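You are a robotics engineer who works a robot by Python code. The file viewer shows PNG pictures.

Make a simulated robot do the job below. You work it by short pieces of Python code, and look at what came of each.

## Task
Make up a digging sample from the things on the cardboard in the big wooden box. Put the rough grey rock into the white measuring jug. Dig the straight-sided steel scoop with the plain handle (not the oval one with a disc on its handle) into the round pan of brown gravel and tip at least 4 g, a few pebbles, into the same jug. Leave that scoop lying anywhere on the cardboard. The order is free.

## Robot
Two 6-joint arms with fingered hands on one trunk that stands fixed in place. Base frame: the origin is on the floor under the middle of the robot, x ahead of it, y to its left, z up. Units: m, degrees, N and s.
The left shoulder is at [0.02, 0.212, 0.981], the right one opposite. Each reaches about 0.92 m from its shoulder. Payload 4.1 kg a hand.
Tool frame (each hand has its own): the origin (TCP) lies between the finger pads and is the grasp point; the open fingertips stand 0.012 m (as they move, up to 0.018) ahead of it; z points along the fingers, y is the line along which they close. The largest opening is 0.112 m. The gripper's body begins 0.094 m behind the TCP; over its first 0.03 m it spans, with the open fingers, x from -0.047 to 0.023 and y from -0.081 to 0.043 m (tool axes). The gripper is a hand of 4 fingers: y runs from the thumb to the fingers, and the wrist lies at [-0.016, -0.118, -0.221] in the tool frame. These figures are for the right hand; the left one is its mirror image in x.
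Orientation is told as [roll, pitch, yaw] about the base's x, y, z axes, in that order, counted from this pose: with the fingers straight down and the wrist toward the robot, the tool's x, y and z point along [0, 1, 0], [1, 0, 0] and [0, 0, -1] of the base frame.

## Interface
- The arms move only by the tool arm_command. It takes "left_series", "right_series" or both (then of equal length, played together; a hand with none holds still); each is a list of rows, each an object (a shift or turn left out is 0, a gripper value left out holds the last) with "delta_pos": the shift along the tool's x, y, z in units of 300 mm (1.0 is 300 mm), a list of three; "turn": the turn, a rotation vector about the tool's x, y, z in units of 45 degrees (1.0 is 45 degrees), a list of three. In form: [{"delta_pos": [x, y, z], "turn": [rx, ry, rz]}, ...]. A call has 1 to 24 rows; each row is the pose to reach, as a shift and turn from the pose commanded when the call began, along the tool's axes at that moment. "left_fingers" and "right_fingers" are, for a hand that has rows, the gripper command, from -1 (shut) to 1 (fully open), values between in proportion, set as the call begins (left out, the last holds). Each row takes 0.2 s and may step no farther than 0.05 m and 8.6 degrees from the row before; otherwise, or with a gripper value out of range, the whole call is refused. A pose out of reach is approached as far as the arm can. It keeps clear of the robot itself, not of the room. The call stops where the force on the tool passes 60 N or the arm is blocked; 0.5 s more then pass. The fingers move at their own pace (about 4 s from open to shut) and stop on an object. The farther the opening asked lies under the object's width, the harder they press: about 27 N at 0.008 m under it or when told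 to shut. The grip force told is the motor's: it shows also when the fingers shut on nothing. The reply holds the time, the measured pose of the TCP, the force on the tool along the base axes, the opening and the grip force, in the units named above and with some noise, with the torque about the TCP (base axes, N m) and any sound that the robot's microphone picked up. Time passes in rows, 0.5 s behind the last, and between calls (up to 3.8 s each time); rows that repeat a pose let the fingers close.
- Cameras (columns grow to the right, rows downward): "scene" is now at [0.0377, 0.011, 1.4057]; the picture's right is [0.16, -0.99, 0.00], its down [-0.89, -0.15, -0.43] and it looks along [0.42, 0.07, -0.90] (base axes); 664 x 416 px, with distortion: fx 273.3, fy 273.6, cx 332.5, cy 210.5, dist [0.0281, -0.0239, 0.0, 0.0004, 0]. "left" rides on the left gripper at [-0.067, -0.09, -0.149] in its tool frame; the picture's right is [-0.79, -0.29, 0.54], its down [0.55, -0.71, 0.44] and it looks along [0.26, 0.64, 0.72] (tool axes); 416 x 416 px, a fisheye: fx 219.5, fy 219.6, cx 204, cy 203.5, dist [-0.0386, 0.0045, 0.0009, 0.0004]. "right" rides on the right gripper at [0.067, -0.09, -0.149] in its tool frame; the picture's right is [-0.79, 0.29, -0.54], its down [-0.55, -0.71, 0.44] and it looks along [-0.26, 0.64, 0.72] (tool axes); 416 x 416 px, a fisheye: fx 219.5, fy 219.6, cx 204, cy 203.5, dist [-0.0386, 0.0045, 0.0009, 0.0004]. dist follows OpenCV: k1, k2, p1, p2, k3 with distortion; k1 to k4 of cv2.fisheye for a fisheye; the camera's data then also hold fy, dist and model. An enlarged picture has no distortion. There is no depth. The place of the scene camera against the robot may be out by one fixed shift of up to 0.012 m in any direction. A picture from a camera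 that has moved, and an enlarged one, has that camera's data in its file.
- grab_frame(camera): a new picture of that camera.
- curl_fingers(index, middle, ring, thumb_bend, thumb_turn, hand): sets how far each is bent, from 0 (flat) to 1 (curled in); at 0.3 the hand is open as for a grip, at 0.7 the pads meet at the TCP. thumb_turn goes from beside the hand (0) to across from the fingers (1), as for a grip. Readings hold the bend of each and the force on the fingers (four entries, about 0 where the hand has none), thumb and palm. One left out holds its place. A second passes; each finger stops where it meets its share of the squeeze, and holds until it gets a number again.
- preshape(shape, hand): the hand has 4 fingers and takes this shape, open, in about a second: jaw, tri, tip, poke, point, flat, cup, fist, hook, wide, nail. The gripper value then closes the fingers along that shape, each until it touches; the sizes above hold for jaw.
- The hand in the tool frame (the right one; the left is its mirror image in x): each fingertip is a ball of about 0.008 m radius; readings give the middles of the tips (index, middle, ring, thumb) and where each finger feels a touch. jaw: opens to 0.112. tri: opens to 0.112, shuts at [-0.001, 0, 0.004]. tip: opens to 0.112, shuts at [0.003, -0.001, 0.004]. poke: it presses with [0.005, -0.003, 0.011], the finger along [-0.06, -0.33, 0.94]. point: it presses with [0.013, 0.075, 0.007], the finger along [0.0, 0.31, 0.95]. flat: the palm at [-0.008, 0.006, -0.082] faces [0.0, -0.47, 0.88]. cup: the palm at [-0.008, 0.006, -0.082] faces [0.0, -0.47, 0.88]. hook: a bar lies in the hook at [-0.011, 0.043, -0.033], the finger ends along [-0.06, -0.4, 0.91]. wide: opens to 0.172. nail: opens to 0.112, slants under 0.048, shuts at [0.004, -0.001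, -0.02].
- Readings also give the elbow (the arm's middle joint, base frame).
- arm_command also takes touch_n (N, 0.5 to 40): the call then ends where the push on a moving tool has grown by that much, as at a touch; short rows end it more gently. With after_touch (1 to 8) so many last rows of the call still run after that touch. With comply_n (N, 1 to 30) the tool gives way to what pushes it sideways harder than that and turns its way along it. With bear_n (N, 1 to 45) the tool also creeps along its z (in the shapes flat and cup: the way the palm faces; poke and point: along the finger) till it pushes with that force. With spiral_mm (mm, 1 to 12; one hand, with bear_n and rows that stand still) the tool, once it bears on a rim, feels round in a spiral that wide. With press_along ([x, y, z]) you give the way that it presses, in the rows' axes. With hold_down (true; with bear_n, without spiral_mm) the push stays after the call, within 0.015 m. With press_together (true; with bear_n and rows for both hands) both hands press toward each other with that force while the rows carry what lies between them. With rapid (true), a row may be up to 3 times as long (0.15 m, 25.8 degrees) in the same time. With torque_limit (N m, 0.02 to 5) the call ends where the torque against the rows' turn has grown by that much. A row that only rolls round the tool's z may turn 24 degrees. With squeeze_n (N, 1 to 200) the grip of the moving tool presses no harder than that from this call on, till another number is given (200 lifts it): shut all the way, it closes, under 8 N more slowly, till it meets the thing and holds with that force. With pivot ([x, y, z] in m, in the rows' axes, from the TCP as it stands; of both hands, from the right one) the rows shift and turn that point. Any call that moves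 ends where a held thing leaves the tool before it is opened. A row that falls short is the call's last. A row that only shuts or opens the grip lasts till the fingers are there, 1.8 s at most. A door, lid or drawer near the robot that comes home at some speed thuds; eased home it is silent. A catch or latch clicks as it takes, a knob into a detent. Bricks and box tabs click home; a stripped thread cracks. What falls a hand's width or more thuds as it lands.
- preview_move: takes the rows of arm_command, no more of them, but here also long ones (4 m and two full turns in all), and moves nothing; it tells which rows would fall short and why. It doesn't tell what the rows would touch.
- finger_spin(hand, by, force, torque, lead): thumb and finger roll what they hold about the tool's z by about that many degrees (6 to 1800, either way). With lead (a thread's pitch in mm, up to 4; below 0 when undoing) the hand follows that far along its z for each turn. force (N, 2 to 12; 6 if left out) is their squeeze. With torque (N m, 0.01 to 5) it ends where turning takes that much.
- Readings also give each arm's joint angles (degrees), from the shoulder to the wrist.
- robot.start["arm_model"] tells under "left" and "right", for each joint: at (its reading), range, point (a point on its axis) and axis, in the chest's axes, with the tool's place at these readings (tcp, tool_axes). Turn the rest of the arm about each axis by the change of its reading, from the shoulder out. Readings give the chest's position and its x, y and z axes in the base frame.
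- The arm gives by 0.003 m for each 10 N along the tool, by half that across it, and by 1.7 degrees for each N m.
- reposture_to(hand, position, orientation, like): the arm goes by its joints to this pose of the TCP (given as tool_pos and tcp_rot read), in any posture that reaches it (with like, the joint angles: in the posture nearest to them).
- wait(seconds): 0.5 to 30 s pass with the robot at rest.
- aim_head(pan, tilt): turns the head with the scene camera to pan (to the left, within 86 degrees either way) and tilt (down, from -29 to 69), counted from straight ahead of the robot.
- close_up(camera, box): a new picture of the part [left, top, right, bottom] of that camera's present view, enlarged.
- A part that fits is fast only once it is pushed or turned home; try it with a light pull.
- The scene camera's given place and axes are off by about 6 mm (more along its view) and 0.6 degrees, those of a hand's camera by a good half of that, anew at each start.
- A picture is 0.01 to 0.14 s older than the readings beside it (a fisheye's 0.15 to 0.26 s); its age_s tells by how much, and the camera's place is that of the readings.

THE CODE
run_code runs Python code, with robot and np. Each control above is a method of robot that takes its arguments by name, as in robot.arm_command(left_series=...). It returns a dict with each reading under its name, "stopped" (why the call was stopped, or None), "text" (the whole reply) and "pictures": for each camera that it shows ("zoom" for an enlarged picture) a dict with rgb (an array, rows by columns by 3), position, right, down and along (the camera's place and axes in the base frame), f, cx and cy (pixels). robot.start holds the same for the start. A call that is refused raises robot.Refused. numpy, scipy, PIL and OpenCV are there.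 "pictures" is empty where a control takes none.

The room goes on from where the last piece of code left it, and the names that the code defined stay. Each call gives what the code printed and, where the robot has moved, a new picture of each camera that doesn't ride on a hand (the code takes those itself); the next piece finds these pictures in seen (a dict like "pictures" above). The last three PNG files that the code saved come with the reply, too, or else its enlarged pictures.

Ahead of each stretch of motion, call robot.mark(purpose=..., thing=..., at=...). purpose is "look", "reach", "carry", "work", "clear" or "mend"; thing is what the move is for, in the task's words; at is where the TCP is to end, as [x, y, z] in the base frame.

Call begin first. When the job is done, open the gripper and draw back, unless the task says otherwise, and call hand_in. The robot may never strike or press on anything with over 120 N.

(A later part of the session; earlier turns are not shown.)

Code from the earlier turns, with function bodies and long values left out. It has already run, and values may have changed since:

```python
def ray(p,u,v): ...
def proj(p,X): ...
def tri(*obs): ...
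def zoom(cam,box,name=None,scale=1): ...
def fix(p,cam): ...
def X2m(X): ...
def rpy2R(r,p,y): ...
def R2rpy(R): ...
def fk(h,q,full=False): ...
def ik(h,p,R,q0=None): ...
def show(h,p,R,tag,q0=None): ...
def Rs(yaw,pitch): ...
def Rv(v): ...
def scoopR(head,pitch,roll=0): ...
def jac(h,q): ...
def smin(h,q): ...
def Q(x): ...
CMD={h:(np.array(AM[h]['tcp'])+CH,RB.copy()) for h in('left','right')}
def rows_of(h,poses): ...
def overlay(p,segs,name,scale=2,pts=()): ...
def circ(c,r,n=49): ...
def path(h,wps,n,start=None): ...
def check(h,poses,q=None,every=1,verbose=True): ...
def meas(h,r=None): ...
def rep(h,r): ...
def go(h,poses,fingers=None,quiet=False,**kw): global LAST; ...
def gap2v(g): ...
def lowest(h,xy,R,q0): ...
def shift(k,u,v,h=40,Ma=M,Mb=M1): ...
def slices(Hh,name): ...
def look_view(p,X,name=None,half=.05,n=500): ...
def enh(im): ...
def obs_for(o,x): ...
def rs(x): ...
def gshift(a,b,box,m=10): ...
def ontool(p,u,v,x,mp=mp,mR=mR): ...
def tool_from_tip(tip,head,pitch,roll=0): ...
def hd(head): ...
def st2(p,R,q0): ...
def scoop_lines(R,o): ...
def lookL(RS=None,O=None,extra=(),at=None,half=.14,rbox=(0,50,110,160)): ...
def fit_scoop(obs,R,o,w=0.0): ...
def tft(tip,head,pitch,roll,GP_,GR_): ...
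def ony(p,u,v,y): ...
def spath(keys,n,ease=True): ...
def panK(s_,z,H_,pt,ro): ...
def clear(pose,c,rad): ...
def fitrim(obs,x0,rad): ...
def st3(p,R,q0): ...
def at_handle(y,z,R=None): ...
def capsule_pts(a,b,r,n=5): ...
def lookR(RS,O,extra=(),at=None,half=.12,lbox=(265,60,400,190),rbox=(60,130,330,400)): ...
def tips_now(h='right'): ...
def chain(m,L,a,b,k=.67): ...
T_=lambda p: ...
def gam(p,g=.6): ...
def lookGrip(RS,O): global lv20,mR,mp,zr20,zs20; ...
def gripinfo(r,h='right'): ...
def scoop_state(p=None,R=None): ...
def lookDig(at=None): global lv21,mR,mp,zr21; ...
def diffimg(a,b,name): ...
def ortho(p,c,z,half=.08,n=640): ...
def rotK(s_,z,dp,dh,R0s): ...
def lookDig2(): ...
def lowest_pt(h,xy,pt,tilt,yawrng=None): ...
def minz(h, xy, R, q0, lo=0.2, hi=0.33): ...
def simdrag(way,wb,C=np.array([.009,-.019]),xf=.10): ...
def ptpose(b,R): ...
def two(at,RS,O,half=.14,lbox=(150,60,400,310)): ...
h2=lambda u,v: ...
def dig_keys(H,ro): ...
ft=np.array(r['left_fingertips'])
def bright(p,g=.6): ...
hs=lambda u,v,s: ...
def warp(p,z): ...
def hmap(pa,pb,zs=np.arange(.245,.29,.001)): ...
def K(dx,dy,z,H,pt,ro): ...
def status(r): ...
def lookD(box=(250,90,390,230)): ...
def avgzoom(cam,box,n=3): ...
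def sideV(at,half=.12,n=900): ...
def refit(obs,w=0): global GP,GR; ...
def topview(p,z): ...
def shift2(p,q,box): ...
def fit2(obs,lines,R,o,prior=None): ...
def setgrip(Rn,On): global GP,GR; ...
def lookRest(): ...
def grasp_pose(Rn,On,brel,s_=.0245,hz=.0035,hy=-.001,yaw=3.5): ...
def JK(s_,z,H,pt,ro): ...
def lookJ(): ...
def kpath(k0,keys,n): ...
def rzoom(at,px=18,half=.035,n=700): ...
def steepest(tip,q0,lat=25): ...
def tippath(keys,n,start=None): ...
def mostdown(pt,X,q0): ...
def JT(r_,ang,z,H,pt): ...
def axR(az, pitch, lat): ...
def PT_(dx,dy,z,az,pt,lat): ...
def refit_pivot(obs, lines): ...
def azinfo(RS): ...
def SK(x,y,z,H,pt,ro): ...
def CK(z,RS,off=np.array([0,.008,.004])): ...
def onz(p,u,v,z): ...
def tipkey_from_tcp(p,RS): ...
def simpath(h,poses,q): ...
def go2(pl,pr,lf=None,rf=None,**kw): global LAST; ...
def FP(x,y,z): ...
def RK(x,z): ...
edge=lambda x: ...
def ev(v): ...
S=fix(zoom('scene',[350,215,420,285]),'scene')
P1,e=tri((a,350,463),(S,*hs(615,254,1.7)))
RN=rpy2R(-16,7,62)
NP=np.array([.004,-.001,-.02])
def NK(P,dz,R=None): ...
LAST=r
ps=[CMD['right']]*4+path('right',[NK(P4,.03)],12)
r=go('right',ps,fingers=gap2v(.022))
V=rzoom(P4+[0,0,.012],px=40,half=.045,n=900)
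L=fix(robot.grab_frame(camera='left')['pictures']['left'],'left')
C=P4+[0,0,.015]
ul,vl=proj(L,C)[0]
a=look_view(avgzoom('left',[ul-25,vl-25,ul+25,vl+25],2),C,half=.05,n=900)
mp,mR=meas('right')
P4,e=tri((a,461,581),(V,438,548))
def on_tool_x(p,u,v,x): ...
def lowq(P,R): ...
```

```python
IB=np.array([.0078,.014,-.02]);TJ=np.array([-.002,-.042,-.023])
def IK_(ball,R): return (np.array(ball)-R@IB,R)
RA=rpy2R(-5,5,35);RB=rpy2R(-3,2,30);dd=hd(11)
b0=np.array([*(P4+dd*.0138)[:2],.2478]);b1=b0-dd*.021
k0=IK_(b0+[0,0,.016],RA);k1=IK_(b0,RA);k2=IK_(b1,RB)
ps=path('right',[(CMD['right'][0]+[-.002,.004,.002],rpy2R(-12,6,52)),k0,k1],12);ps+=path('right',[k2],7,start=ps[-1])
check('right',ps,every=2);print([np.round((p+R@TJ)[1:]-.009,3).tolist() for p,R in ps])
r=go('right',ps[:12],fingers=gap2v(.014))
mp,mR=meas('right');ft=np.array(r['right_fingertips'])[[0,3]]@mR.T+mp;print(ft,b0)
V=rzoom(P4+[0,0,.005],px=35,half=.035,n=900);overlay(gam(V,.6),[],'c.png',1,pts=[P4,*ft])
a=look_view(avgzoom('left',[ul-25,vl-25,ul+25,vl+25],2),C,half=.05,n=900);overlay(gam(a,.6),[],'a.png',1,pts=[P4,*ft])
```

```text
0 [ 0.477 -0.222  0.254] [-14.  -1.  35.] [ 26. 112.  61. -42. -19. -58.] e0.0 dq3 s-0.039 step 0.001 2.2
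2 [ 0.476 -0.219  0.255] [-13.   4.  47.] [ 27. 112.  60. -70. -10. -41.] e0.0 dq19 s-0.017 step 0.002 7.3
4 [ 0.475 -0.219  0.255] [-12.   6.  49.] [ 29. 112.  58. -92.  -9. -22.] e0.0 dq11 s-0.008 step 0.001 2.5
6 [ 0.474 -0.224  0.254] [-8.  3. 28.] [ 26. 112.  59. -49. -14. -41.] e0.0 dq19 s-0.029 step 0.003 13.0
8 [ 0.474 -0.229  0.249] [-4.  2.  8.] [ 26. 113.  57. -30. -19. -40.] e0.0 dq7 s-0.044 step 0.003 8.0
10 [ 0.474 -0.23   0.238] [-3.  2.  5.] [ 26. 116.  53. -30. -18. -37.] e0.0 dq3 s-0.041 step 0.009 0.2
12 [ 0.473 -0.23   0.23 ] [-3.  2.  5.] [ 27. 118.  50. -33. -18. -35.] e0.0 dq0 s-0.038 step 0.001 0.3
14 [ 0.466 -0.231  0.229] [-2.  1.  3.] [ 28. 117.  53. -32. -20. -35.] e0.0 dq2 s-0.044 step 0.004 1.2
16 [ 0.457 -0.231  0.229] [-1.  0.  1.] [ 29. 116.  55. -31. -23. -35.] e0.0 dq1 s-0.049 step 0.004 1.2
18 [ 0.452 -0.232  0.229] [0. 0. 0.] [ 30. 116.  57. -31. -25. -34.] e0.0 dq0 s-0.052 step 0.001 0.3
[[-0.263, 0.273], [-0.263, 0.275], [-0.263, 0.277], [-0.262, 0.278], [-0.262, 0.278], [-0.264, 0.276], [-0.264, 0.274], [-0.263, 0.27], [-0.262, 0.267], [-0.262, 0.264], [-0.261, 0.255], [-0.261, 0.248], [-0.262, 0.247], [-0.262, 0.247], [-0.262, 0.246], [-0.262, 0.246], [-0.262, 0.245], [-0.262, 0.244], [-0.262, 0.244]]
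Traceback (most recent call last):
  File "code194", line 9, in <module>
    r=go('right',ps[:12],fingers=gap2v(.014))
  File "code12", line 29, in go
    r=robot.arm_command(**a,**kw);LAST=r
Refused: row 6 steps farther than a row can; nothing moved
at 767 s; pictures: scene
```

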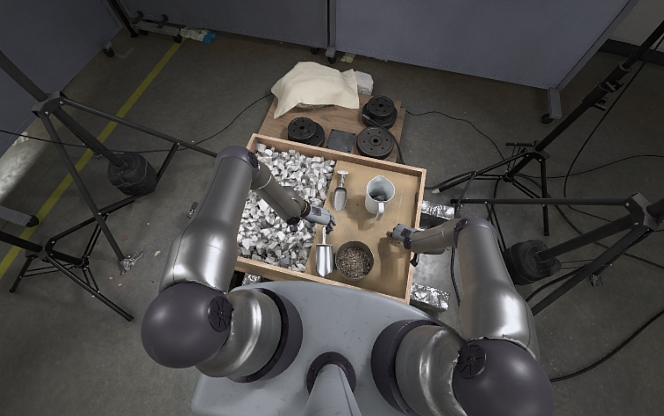

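```python
RB=np.array([[0,1,0],[1,0,0],[0,0,-1.]]);print(R2rpy(CMD['right'][1]),LAST['right_tcp_rot'])
Ra_=rpy2R(-5,5,35);Rb_=rpy2R(-3,2,29)
k0=IK_(b0+[0,0,.016],Ra_);k1=IK_(b0,Ra_);k2=IK_(b1,Rb_)
ps=path('right',[(CMD['right'][0]+[-.002,.004,.002],rpy2R(-12,6,52)),k0,k1],12);ps+=path('right',[k2],7,start=ps[-1])
check('right',ps,every=2);print([np.round((p+R@TJ)[1:]-.009,3).tolist() for p,R in ps])
```

```text
[-16.   7.  62.] [-16.1, 6.9, 62.0]
0 [ 0.477 -0.222  0.254] [-16.   7.  61.] [ 26. 112.  61. -39. -20. -58.] e0.0 dq0 s-0.043 step 0.001 0.7
2 [ 0.476 -0.219  0.255] [-14.   6.  57.] [ 25. 112.  61. -35. -20. -56.] e0.0 dq2 s-0.046 step 0.002 2.8
4 [ 0.475 -0.218  0.255] [-11.   6.  50.] [ 24. 112.  61. -31. -21. -52.] e0.0 dq2 s-0.048 step 0.000 4.1
6 [ 0.474 -0.224  0.253] [-7.  5. 41.] [ 25. 112.  59. -28. -20. -45.] e0.0 dq4 s-0.048 step 0.004 5.4
8 [ 0.474 -0.229  0.248] [-5.  5. 35.] [ 26. 113.  57. -27. -20. -40.] e0.0 dq2 s-0.046 step 0.004 2.1
10 [ 0.474 -0.23   0.233] [-5.  5. 35.] [ 26. 117.  51. -32. -18. -36.] e0.0 dq4 s-0.039 step 0.009 0.0
12 [ 0.473 -0.23   0.23 ] [-5.  5. 35.] [ 27. 118.  50. -33. -18. -35.] e0.0 dq0 s-0.038 step 0.001 0.4
14 [ 0.465 -0.23   0.229] [-4.  4. 33.] [ 28. 117.  53. -31. -20. -35.] e0.0 dq2 s-0.044 step 0.004 1.4
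16 [ 0.457 -0.231  0.229] [-3.  3. 30.] [ 29. 116.  55. -30. -24. -35.] e0.0 dq2 s-0.051 step 0.004 1.4
18 [ 0.452 -0.232  0.229] [-3.  2. 29.] [ 29. 116.  57. -29. -25. -35.] e0.0 dq0 s-0.054 step 0.001 0.4
[[-0.263, 0.272], [-0.261, 0.273], [-0.259, 0.273], [-0.257, 0.274], [-0.256, 0.273], [-0.257, 0.273], [-0.258, 0.271], [-0.26, 0.268], [-0.261, 0.265], [-0.261, 0.261], [-0.261, 0.251], [-0.261, 0.248], [-0.261, 0.247], [-0.261, 0.247], [-0.261, 0.246], [-0.261, 0.246], [-0.261, 0.245], [-0.261, 0.244], [-0.261, 0.244]]
at 767 s; pictures: none, as the robot has not moved
```

```python
r=go('right',ps[:12],fingers=gap2v(.014))
mp,mR=meas('right');ft=np.array(r['right_fingertips'])[[0,3]]@mR.T+mp;print(ft,b0)
def lookP(P):
    mp,mR=meas('right');ft=np.array(LAST['right_fingertips'])[[0,3]]@mR.T+mp
    V=rzoom(P+[0,0,.005],px=35,half=.035,n=900);overlay(gam(V,.6),[],'c.png',1,pts=[P,*ft])
    ul,vl=proj(L,P+[0,0,.008])[0];a=look_view(avgzoom('left',[ul-22,vl-22,ul+22,vl+22],2),P+[0,0,.008],half=.04,n=900);overlay(gam(a,.6),[],'a.png',1,pts=[P,*ft])
    return V,a,ft
V,a,ft=lookP(P4)
```

```text
stopped None t 773.8
  right_tool_pos [0.4738, -0.2293, 0.2302]
  right_tcp_rot [-5.6, 5.2, 34.9]
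  right_force [0.2, 3.9, 2.3]
  right_wrist_torque [-0.23, 0.05, -0.07]
  right_finger_gap 0.0151
  right_gripper_force 0.0
  right_shape nail
  right_bend [0.75, 0.91, 0.94, 0.5, 1.0]
  right_finger forces [0.0, 0.0, 1.2, 0.0, 3.4, 0.0]
  right_fingertips [[0.0078, 0.0142, -0.0199], [-0.0108, -0.016, -0.0354], [-0.0266, -0.0217, -0.0462], [0.0017, -0.0158, -0.0207]]
  right_touch [None, None, [-0.0312, -0.0257, -0.0398], [-0.0111, -0.0494, -0.0399]]
  right_joint angles [26.2, 117.5, 0.0, 49.9, -30.5, -17.2, -36.8]
  right joints allow a turn about the tool's z of [10.0, 0.0]
err mm [-0.2  0.3  0.4] deg 0.6
[[ 0.4813 -0.2123  0.2479]
 [ 0.4603 -0.2342  0.252 ]] [ 0.4814 -0.2129  0.2478]
at 775 s; pictures: scene, c.png, a.png
```

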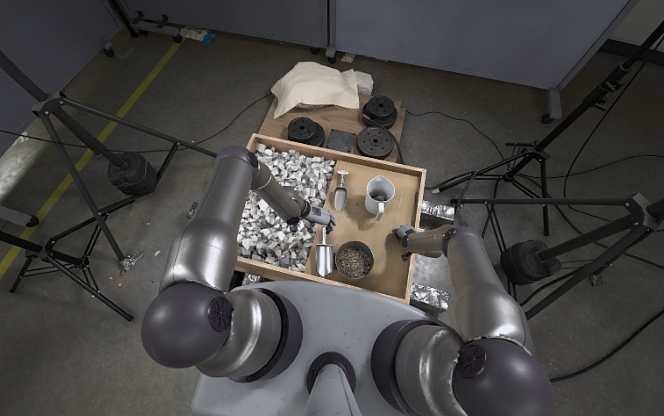

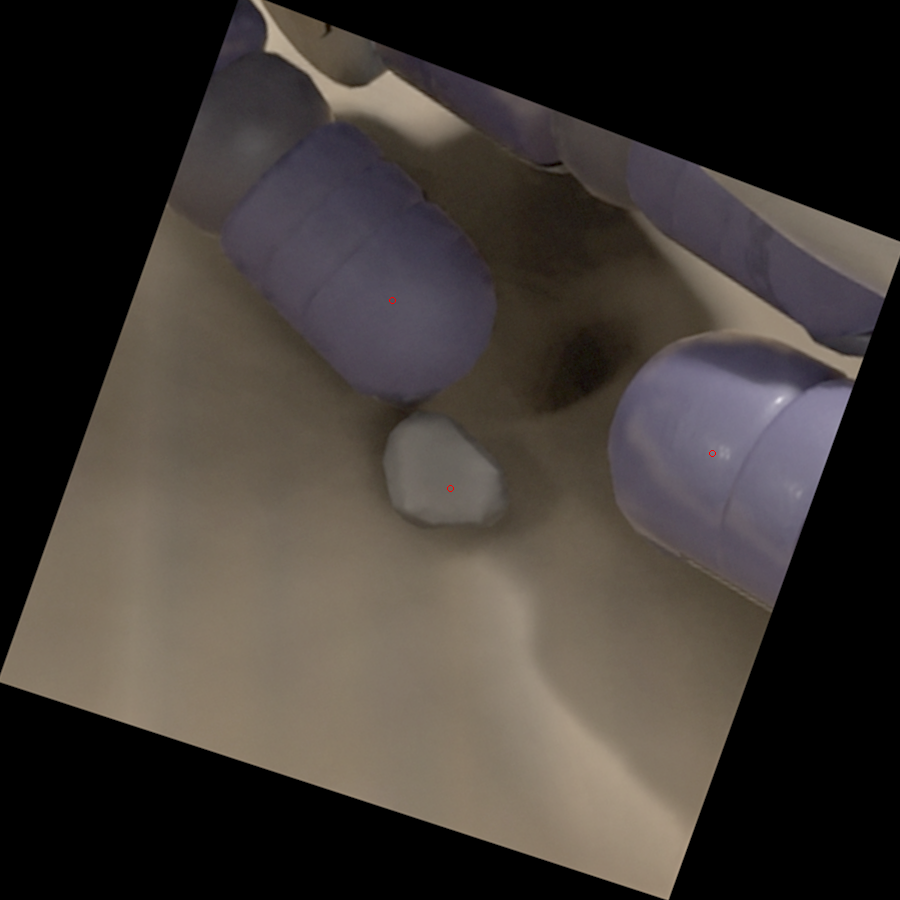

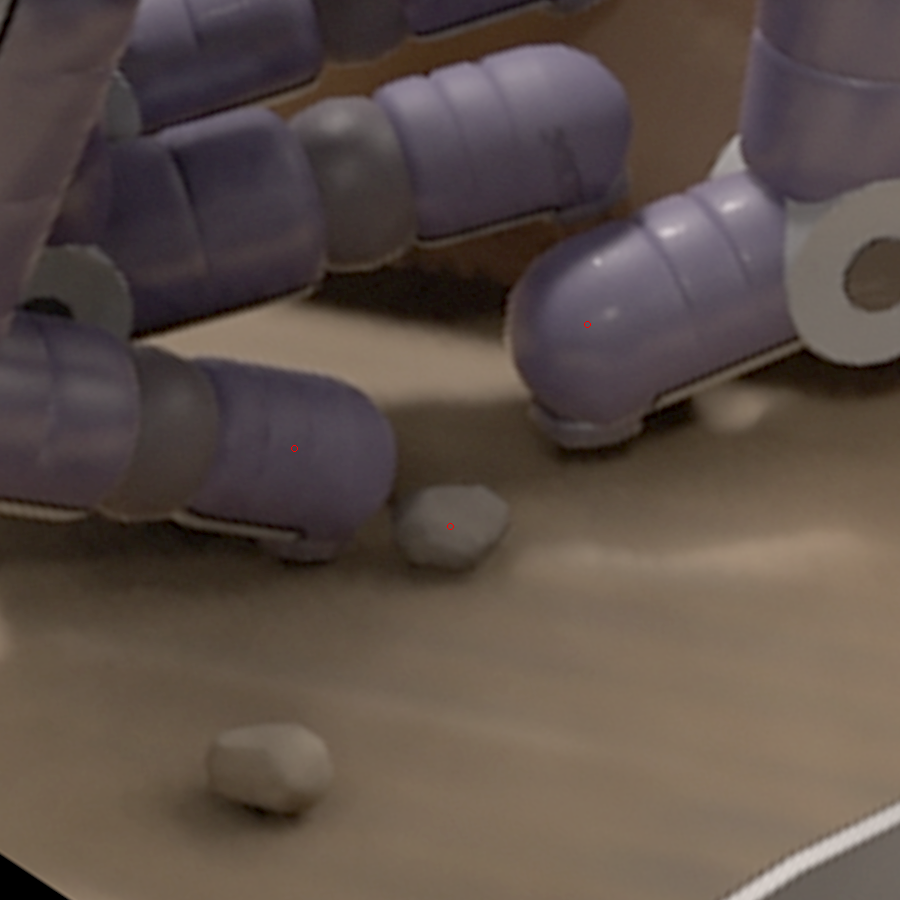

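```python
X,e=tri((a,452,526),(V,443,472));print(X,e)
dd=(X-ft[0])*[1,1,0];dd/=np.linalg.norm(dd);print(np.degrees(np.arctan2(dd[1],dd[0])))
Rb_=rpy2R(-3,1,22);b1=np.array([*(ft[0]+dd*.022)[:2],.2478])
ps=path('right',[IK_(b1,Rb_)],8);check('right',ps,every=3)
r=go('right',ps)
V,a,ft=lookP(X+dd*.02)
```

```text
[ 0.4679 -0.2149  0.2411] [0.7, 0.7]
-168.67027957262357
0 [ 0.473 -0.23   0.23 ] [-5.  5. 34.] [ 27. 118.  50. -32. -18. -35.] e0.0 dq2 s-0.039 step 0.001 0.6
3 [ 0.462 -0.23   0.229] [-4.  3. 29.] [ 27. 117.  54. -25. -23. -37.] e0.0 dq2 s-0.052 step 0.004 2.5
6 [ 0.451 -0.23   0.229] [-3.  1. 23.] [ 28. 117.  57. -21. -29. -37.] e0.0 dq1 s-0.064 step 0.003 1.6
7 [ 0.45  -0.23   0.228] [-3.  1. 22.] [ 28. 117.  57. -21. -29. -36.] e0.0 dq1 s-0.066 step 0.001 0.6
stopped None t 780.4
  right_tool_pos [0.4533, -0.2289, 0.233]
  right_tcp_rot [-4.8, 1.8, 22.4]
  right_force [8.4, 14.5, 10.9]
  right_wrist_torque [-0.93, 0.42, 0.18]
  right_finger_gap 0.0153
  right_gripper_force 0.0
  right_shape nail
  right_bend [0.75, 0.91, 0.94, 0.5, 1.0]
  right_finger forces [0.1, 0.0, 18.4, 0.0, 0.0, 0.0]
  right_fingertips [[0.0078, 0.0142, -0.0199], [-0.0108, -0.016, -0.0354], [-0.0268, -0.0206, -0.0452], [0.0017, -0.0158, -0.0207]]
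  right_touch [None, None, [-0.0319, -0.022, -0.039], None]
  right_joint angles [26.7, 116.1, 0.0, 58.1, -16.0, -29.3, -40.6]
  right joints allow a turn about the tool's z of [10.0, -20.0]
err mm [3.6 1.2 4.5] deg 2.0
at 781 s; pictures: scene, c.png, a.png
```

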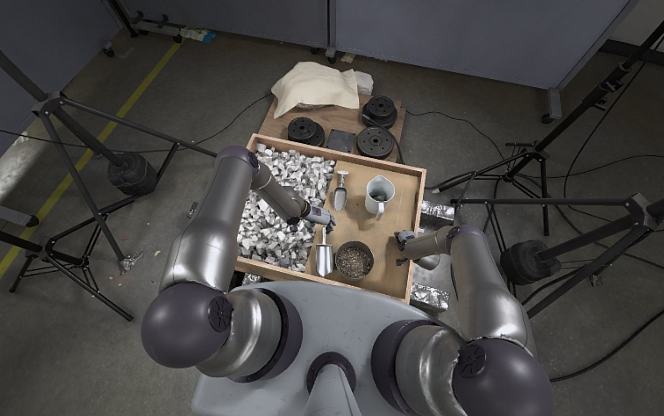

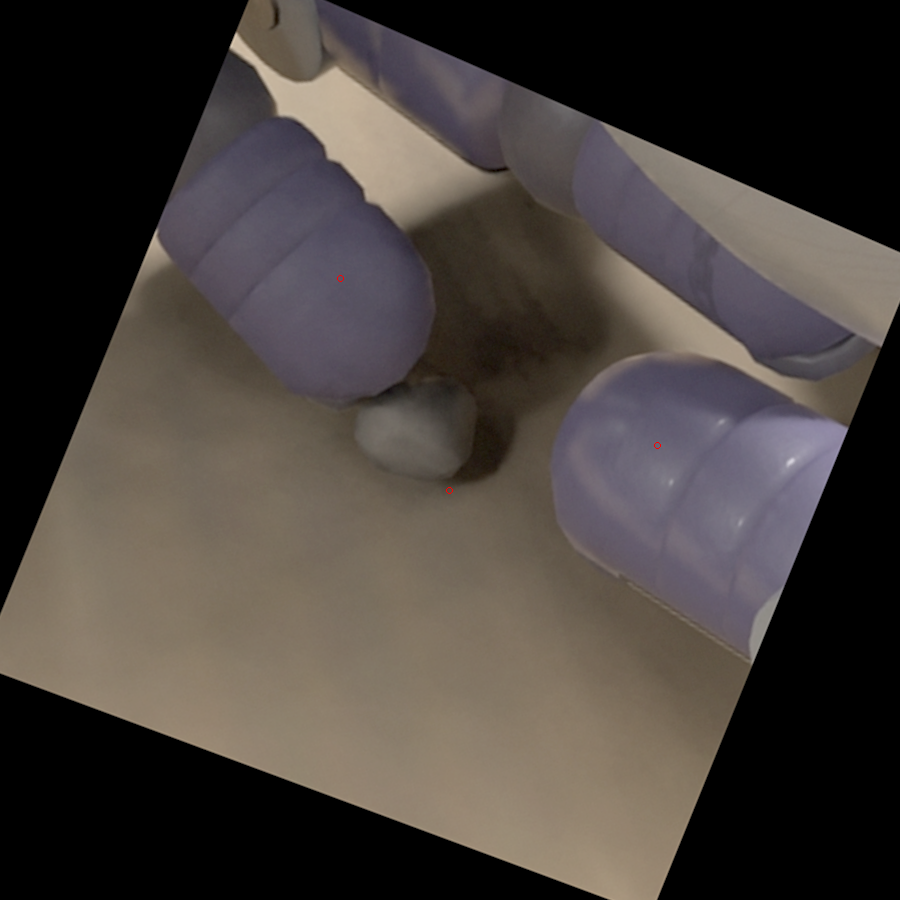

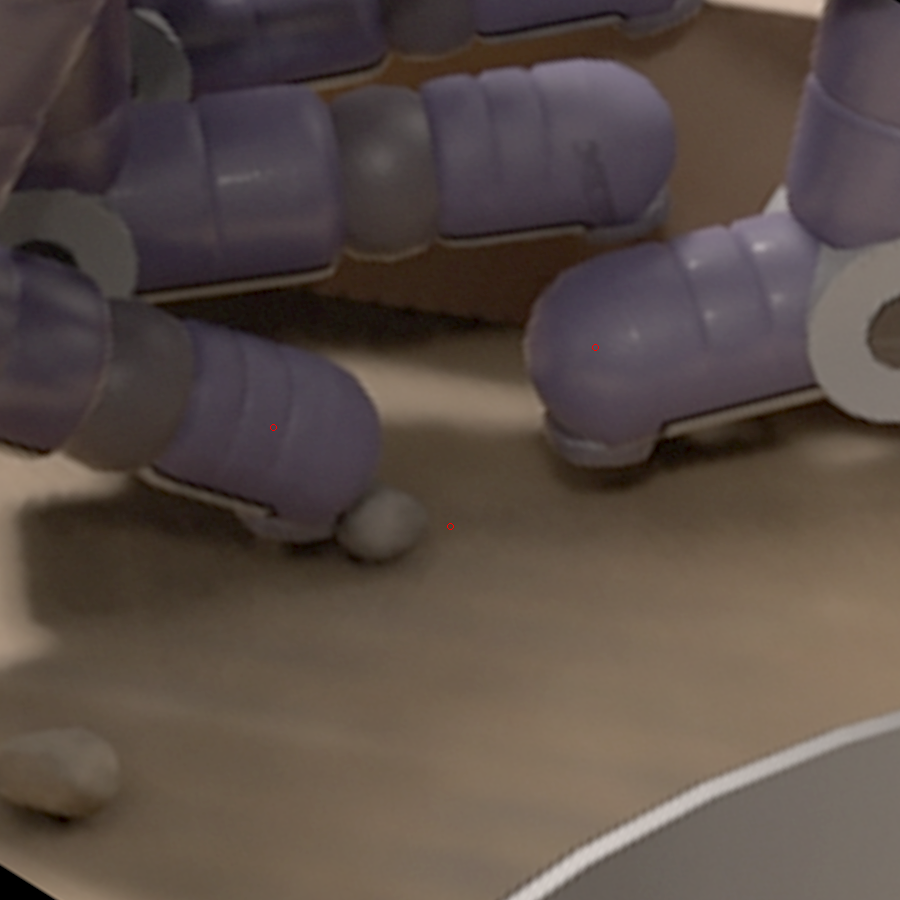

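```python
X,e=tri((a,383,525),(V,417,428));print(X,e)
NP=np.array([.0048,-.0008,-.0203])
for rp in((-4,-1,26),(-4,0,28),(-5,1,30),(-3,-2,26)): print(rp,round(lowq(X,rpy2R(*rp)),4),(X+rpy2R(*rp)@(np.array([-.0315,-.024,-.04])-NP)).round(4),(rpy2R(*rp)@np.array([-.006,-.023,-.001]))[2].round(4))
Rc_=rpy2R(-4,0,27);P4=X
tg=(np.array([*X[:2],.2478])-Rc_@NP,Rc_)
ps=path('right',[(np.array([.4555,-.2255,.2305]),rpy2R(-4,1,24)),tg],6);check('right',ps,every=5)
r=go('right',ps)
V,a,ft=lookP(P4);print(ft)
```

```text
[ 0.4546 -0.2181  0.2412] [0.5, 0.5]
(-4, -1, 26) 0.2474 [ 0.4487 -0.2597  0.263 ] 0.001
(-4, 0, 28) 0.2462 [ 0.4505 -0.2597  0.2634] 0.0014
(-5, 1, 30) 0.2454 [ 0.4521 -0.2593  0.2644] 0.0019
(-3, -2, 26) 0.2478 [ 0.4486 -0.2602  0.2619] 0.0005
0 [ 0.451 -0.229  0.229] [-3.  1. 22.] [ 28. 117.  57. -20. -29. -37.] e0.0 dq4 s-0.066 step 0.002 0.4
5 [ 0.458 -0.223  0.228] [-4.  0. 27.] [ 28. 118.  56. -26. -28. -36.] e0.0 dq1 s-0.059 step 0.001 0.5
stopped None t 786.7
  right_tool_pos [0.4583, -0.224, 0.228]
  right_tcp_rot [-4.3, -0.1, 26.8]
  right_force [-0.7, 0.3, -0.4]
  right_wrist_torque [0.0, -0.01, 0.01]
  right_finger_gap 0.0153
  right_gripper_force 0.1
  right_shape nail
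  right_bend [0.75, 0.91, 0.93, 0.5, 1.0]
  right_finger forces [0.0, 0.0, 0.0, 0.0, 0.1, 0.0]
  right_fingertips [[0.0078, 0.0142, -0.0199], [-0.0108, -0.016, -0.0354], [-0.0269, -0.0219, -0.0445], [0.0017, -0.0158, -0.0207]]
  right_joint angles [28.5, 117.6, 0.0, 56.0, -26.0, -28.8, -36.1]
  right joints allow a turn about the tool's z of [0.0, -20.0]
err mm [ 0.1 -0.8  0.1] deg 0.4
[[ 0.4668 -0.2093  0.2473]
 [ 0.4427 -0.2282  0.2485]]
at 788 s; pictures: scene, c.png, a.png
```

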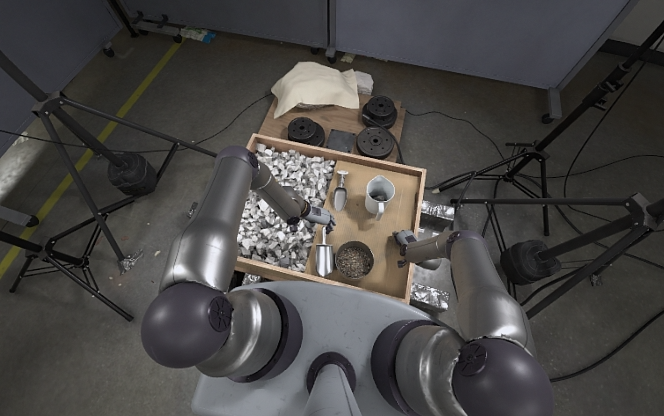

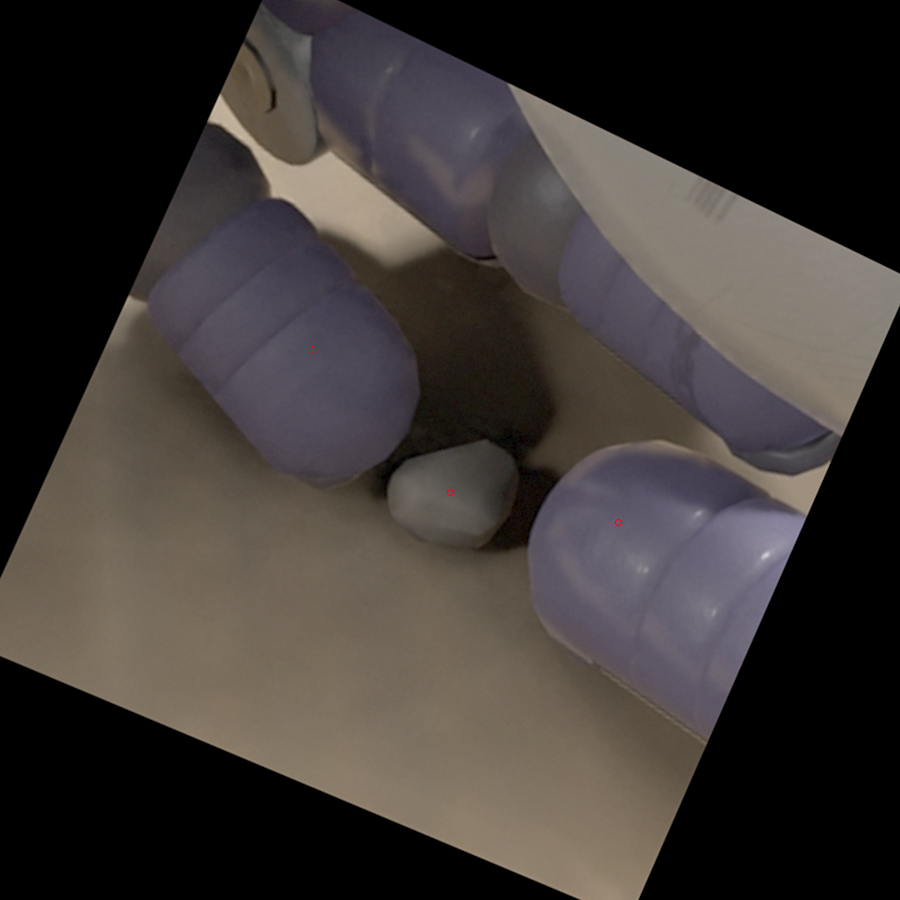

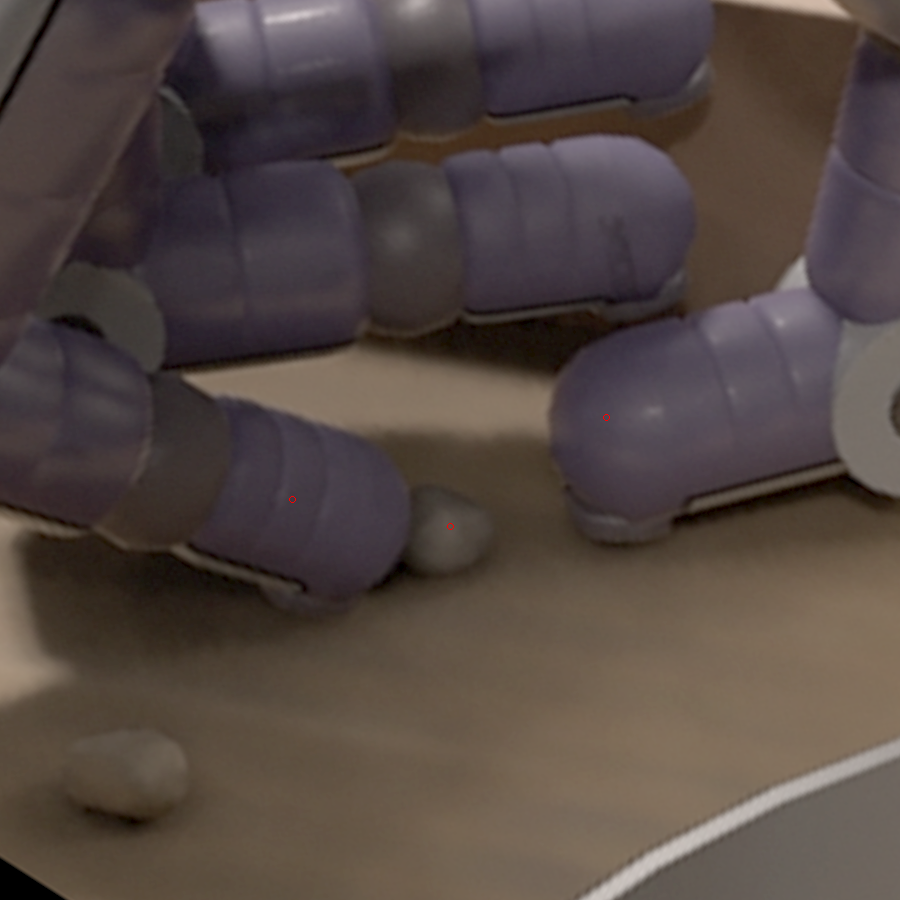

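```python
bi,e1=tri((a,325,515),(V,325,385));bt,e2=tri((a,632,432),(V,635,555));X,e3=tri((a,447,530),(V,456,495))
mp,mR=meas('right');rel=mR.T@(X-(bi+bt)/2);print(bi,bt,X,e1,e2,e3,np.round((X-(bi+bt)/2)*1000,1),np.round(rel*1000,1))
sh=(X-(bi+bt)/2)*[1,1,0];p0,R0=CMD['right']
print('ring y',(mp+sh+mR@np.array([-.0315,-.024,-.04])))
```

```text
[ 0.4639 -0.2098  0.2459] [ 0.4406 -0.229   0.2469] [ 0.455  -0.2186  0.2404] [0.0, 0.0] [0.1, 0.1] [0.0, 0.0] [ 2.8  0.8 -6. ] [-0.1  2.8  6.1]
ring y [ 0.4524 -0.2594  0.2702]
at 788 s; pictures: none, as the robot has not moved
```

```python
p1=p0+[.002,.0004,-.0007]
r=go('right',[(p1,R0)]*5,fingers=gap2v(.004),squeeze_n=3,quiet=True);print(r['right_finger_gap'],r['right_fingertips'],r['right_finger forces'],r.get('right_touch'))
V0=rzoom(P4+[0,0,.005],px=35,half=.035,n=900);overlay(gam(V0,.6),[],'b.png',1,pts=[P4])
r=go('right',path('right',[(p1+[0,.003,.02],R0)],5),quiet=True);print(r['right_finger_gap'],r['right_fingertips'],r['right_finger forces'])
V,a,ft=lookP(P4+[0,0,.008])
```

```text
err mm [-0.7 -0.3 -0.6] deg 0.4
0.005 [[0.0068, 0.0088, -0.0196], [-0.0113, -0.0178, -0.0413], [-0.0278, -0.0224, -0.0511], [0.0013, -0.0099, -0.021]] [0.3, 0.0, 0.0, 0.0, 0.0, 0.1] None
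err mm [-1.2 -0.5  1.2] deg 0.4
0.005 [[0.0074, 0.0086, -0.0197], [-0.0117, -0.0165, -0.0356], [-0.027, -0.0203, -0.0447], [0.0007, -0.0106, -0.0204]] [0.0, 0.1, 0.0, 0.1, 0.0, 0.0]
at 796 s; pictures: scene, b.png, c.png, a.png
```

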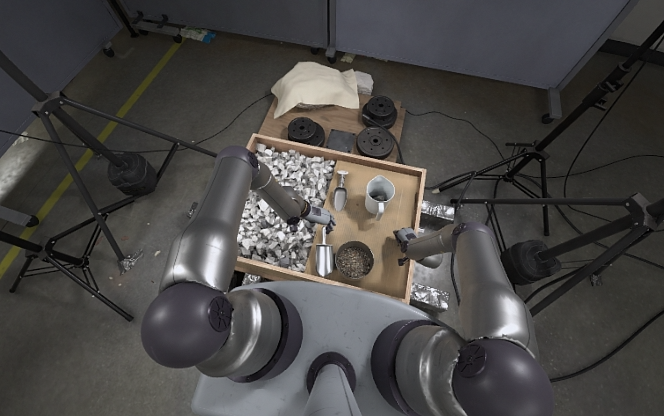

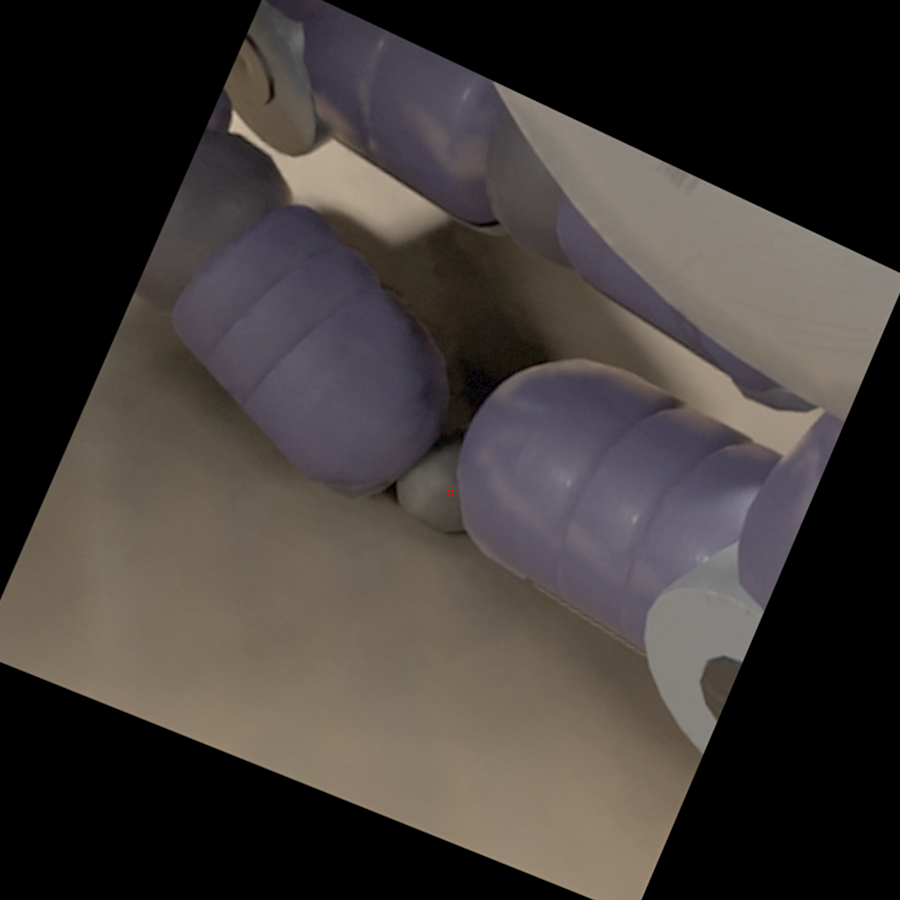

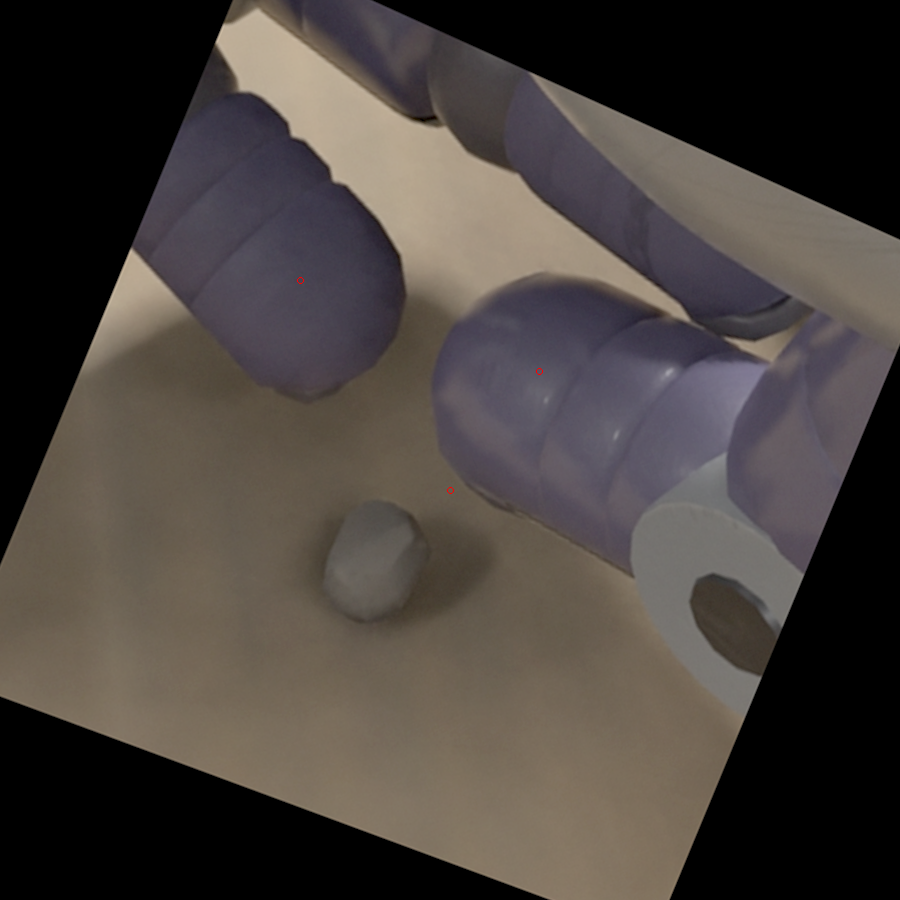

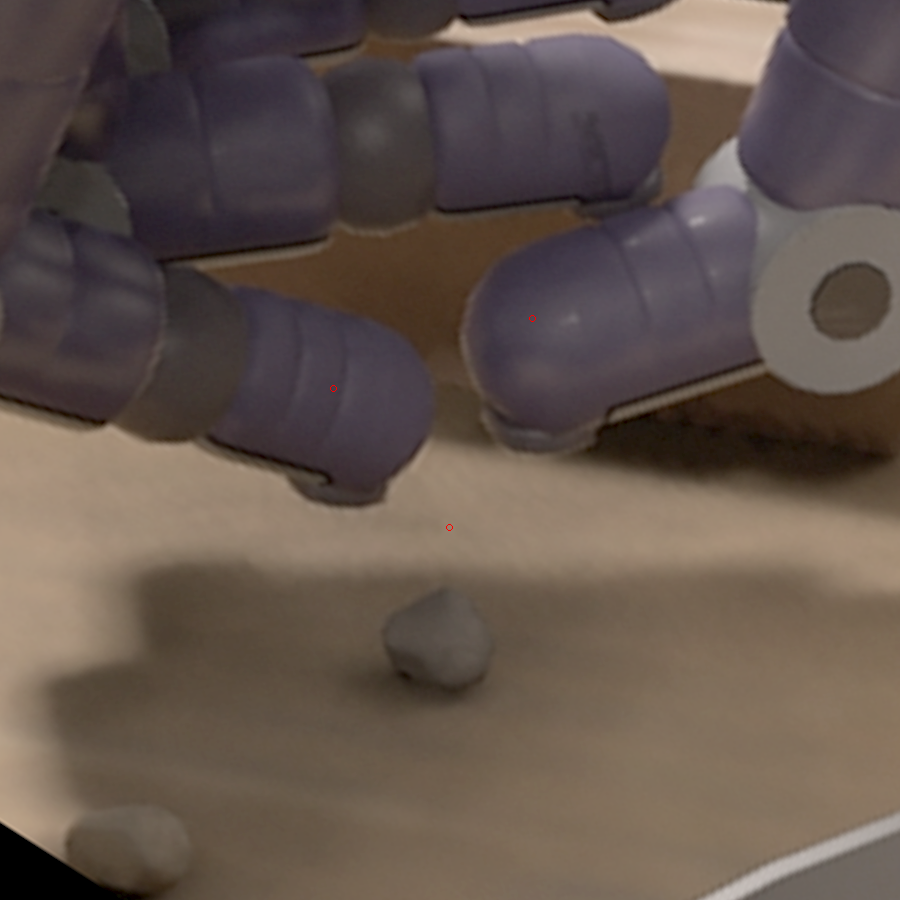

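```python
P4,e=tri((a,438,640),(V,376,560));print(P4,e)
SP=np.array([-.0002,.048,.0045])
def lowq2(h,P,R,pt,q=None):
    off=R@pt;lo,hi=.17,.32;q=np.array([20,110,0,60,-30,-25,-30.]) if q is None else q;q,e=ik(h,np.array([*(P[:2]-off[:2]),hi]),R,q)
    if e>.1: return .4
    for i in range(8):
        m=(lo+hi)/2;q2,e=ik(h,np.array([*(P[:2]-off[:2]),m]),R,q)
        if e>.1: lo=m
        else: hi=m;q=q2
    return float(hi+off[2])
for P in(P4,P1): print([(pt,yaw,round(lowq2('right',P,rpy2R(0,pt,yaw),SP),3)) for pt in(-12,-8) for yaw in(10,18,30)])
Sx=fix(zoom('scene',[335,185,385,225]),'scene');overlay(gam(Sx,.7),[],'b.png',1.5,pts=[(.585,.026,.241),(.628,-.013,.241)])
for h in('left','right'):
  for P in((.585,.026),(.628,-.013)):
    out=[(round(lowq2(h,np.array(P),rpy2R(0,pt,yaw),SP),3),pt,yaw) for pt in(-20,-10,0) for yaw in((-60,-45,-30,-15) if h=='left' else (15,30,45,60))]
    print(h,P,sorted(out)[:3])
```

```text
[ 0.4544 -0.2118  0.2415] [0.5, 0.5]
[(-12, 10, 0.25), (-12, 18, 0.24), (-12, 30, 0.232), (-8, 10, 0.238), (-8, 18, 0.229), (-8, 30, 0.222)]
[(-12, 10, 0.265), (-12, 18, 0.254), (-12, 30, 0.244), (-8, 10, 0.253), (-8, 18, 0.243), (-8, 30, 0.233)]
left (0.585, 0.026) [(0.293, 0, -45), (0.293, 0, -30), (0.3, 0, -15)]
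left (0.628, -0.013) [(0.4, -20, -60), (0.4, -20, -45), (0.4, -20, -30)]
right (0.585, 0.026) [(0.308, 0, 45), (0.312, 0, 30), (0.319, -10, 45)]
right (0.628, -0.013) [(0.4, -20, 15), (0.4, -20, 30), (0.4, -20, 45)]
at 800 s; pictures: b.png
```

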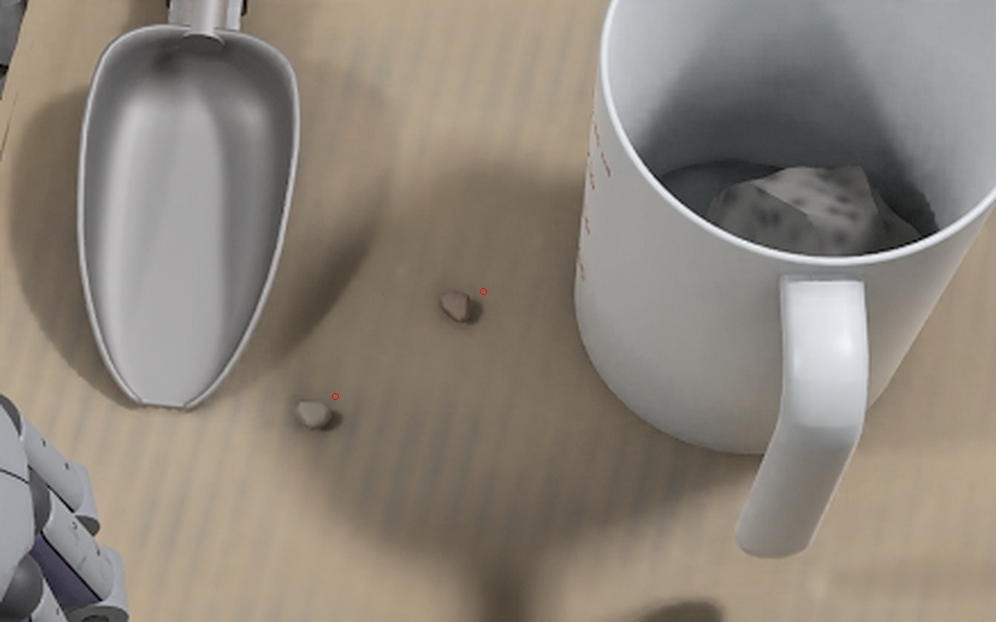

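```python
Rs_=rpy2R(0,-7,18)
def SKY(P,z,R): return (np.array([P[0],P[1],z])-R@SP,R)
ps=path('right',[(CMD['right'][0]+[-.012,.003,.018],rpy2R(-3,-2,24)),SKY(P4,.278,Rs_)],7);check('right',ps,every=6)
r=go('right',ps,quiet=True)
r=robot.curl_fingers(index=.41,middle=.41,ring=.3,hand='right');LAST=r;rep('right',r)
def lookQ(P,dz=.012):
    mp,mR=meas('right');ft=np.array(LAST['right_fingertips'])[[0,1]]@mR.T+mp
    V=rzoom(P+[0,0,dz],px=35,half=.04,n=900);overlay(gam(V,.6),[],'c.png',1,pts=[P,*ft])
    ul,vl=proj(L,P+[0,0,dz])[0];a=look_view(avgzoom('left',[ul-24,vl-24,ul+24,vl+24],2),P+[0,0,dz],half=.045,n=900);overlay(gam(a,.6),[],'a.png',1,pts=[P,*ft])
    return V,a,ft
V,a,ft=lookQ(P4,.018);print(ft,np.linalg.norm(ft[0]-ft[1]))
```

```text
0 [ 0.458 -0.219  0.251] [-4. -0. 26.] [ 27. 113.  64. -22. -32. -39.] e0.0 dq1 s-0.072 step 0.004 0.6
6 [ 0.409 -0.226  0.277] [ 0. -7. 18.] [ 34. 109.  82. -25. -51. -37.] e0.0 dq1 s-0.098 step 0.004 0.7
err mm [-0.3 -1.  -0.3] deg 0.3
stopped None t 806.6
  right_tool_pos [0.4086, -0.2276, 0.2762]
  right_tcp_rot [-0.3, -7.1, 18.0]
  right_force [0.3, 0.5, 0.1]
  right_mean force [-0.1, 0.27, -0.12]
  right_wrist_torque [0.04, -0.02, 0.02]
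  right_finger_gap 0.0098
  right_gripper_force 0.1
  right_shape fingers
  right_bend [0.75, 0.89, 0.9, 0.5, 1.0]
  right_finger forces [0.0, 0.0, 0.0, 0.0, 0.1, 0.0]
  right_fingertips [[0.0085, 0.0123, -0.0173], [-0.0104, -0.0141, -0.0319], [-0.0276, -0.0185, -0.0392], [0.0007, -0.0106, -0.0204]]
  right_joint angles [33.9, 109.0, 0.0, 82.4, -24.9, -51.7, -37.0]
[[ 0.4155 -0.2163  0.2948]
 [ 0.3947 -0.2429  0.3062]] 0.035599578649191915
at 807 s; pictures: scene, c.png, a.png
```

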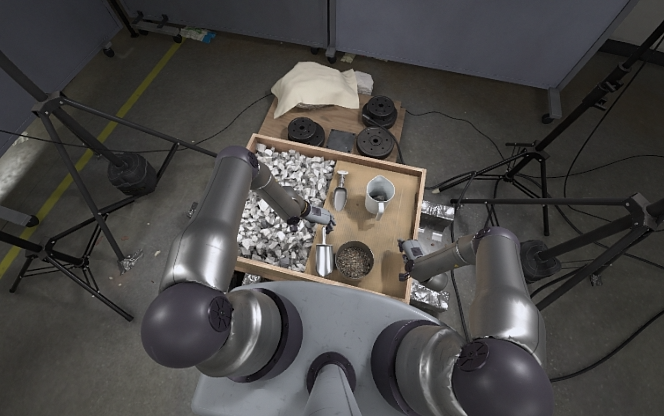

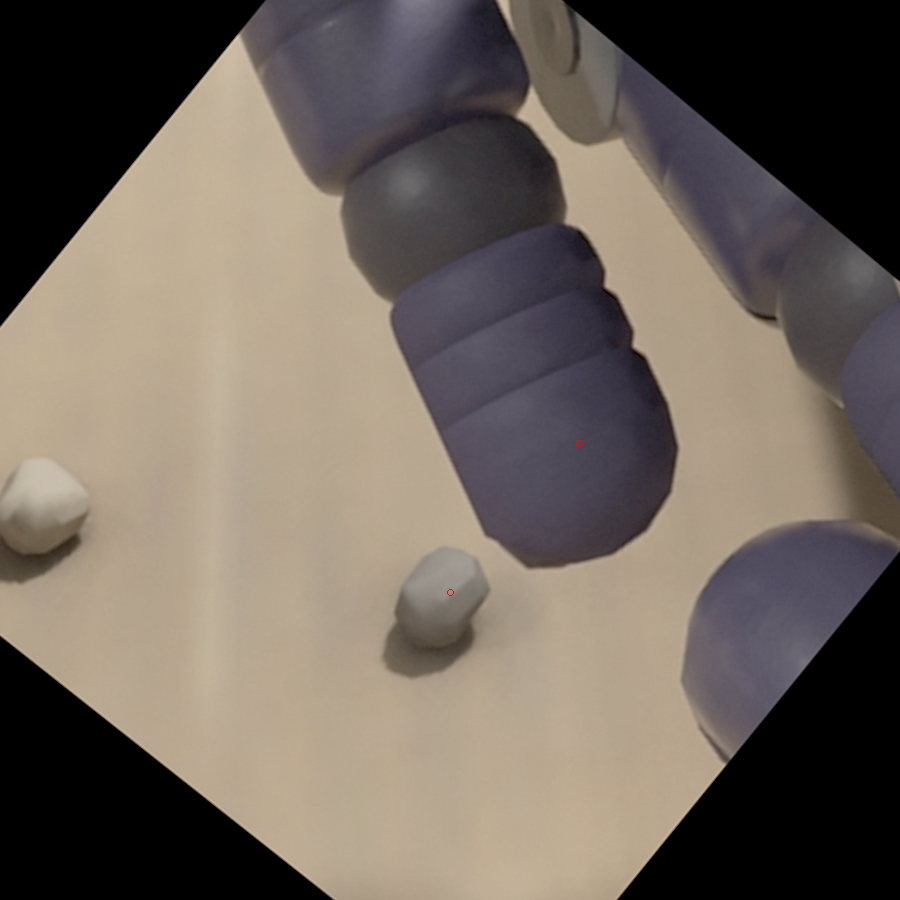

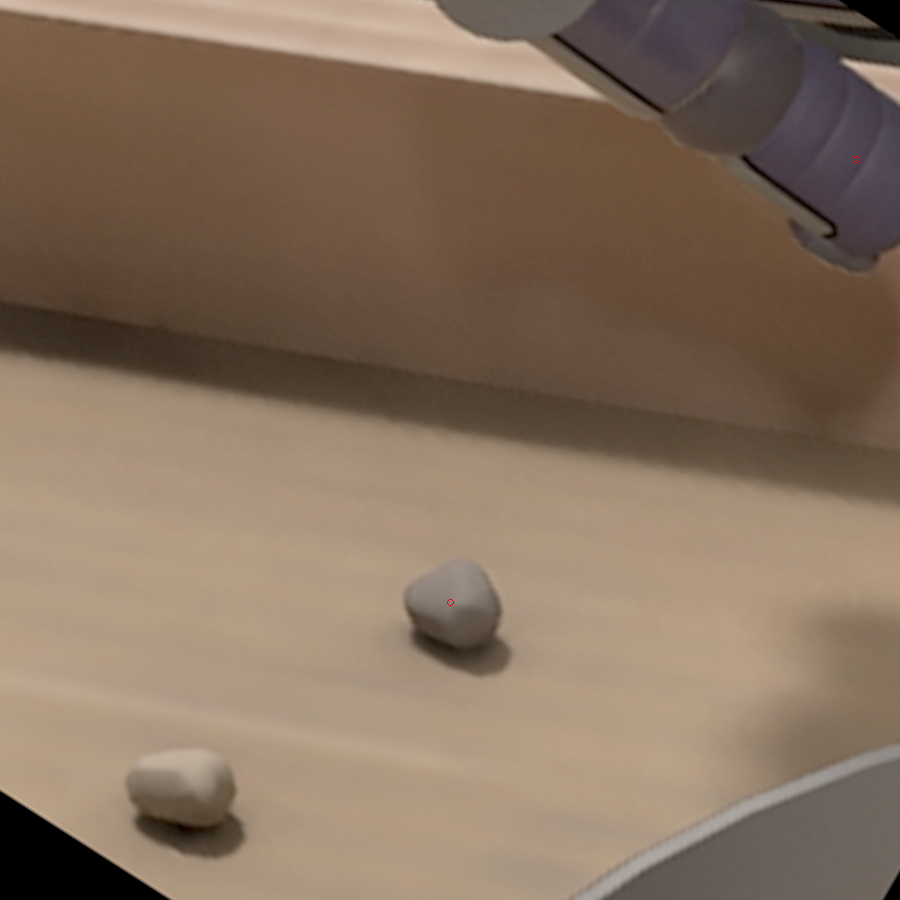

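```python
r=go('right',path('right',[SKY(P4,.263,Rs_)],6),squeeze_n=24)
V,a,ft=lookQ(P4,.012);print(ft,np.linalg.norm(ft[0]-ft[1]))
```

```text
stopped None t 813.0
  right_tool_pos [0.4072, -0.227, 0.261]
  right_tcp_rot [-0.3, -7.1, 18.0]
  right_force [0.3, -0.5, 0.2]
  right_wrist_torque [0.01, 0.01, -0.01]
  right_finger_gap 0.042
  right_gripper_force 0.0
  right_shape fingers
  right_bend [0.48, 0.55, 0.37, 0.5, 1.0]
  right_finger forces [0.0, 0.0, 0.0, 0.0, 0.1, 0.0]
  right_fingertips [[0.0097, 0.0403, 0.0025], [-0.0117, 0.0313, -0.0001], [-0.0327, 0.0542, -0.0002], [-0.0004, -0.0113, -0.0203]]
  right_joint angles [34.8, 111.4, 0.0, 78.0, -26.3, -49.9, -36.1]
  right joints allow a turn about the tool's z of [50.0, -50.0]
err mm [-1.4 -0.5 -0.6] deg 0.3
[[ 0.4425 -0.2053  0.2634]
 [ 0.4403 -0.2285  0.265 ]] 0.02336065067586944
at 814 s; pictures: scene, c.png, a.png
```

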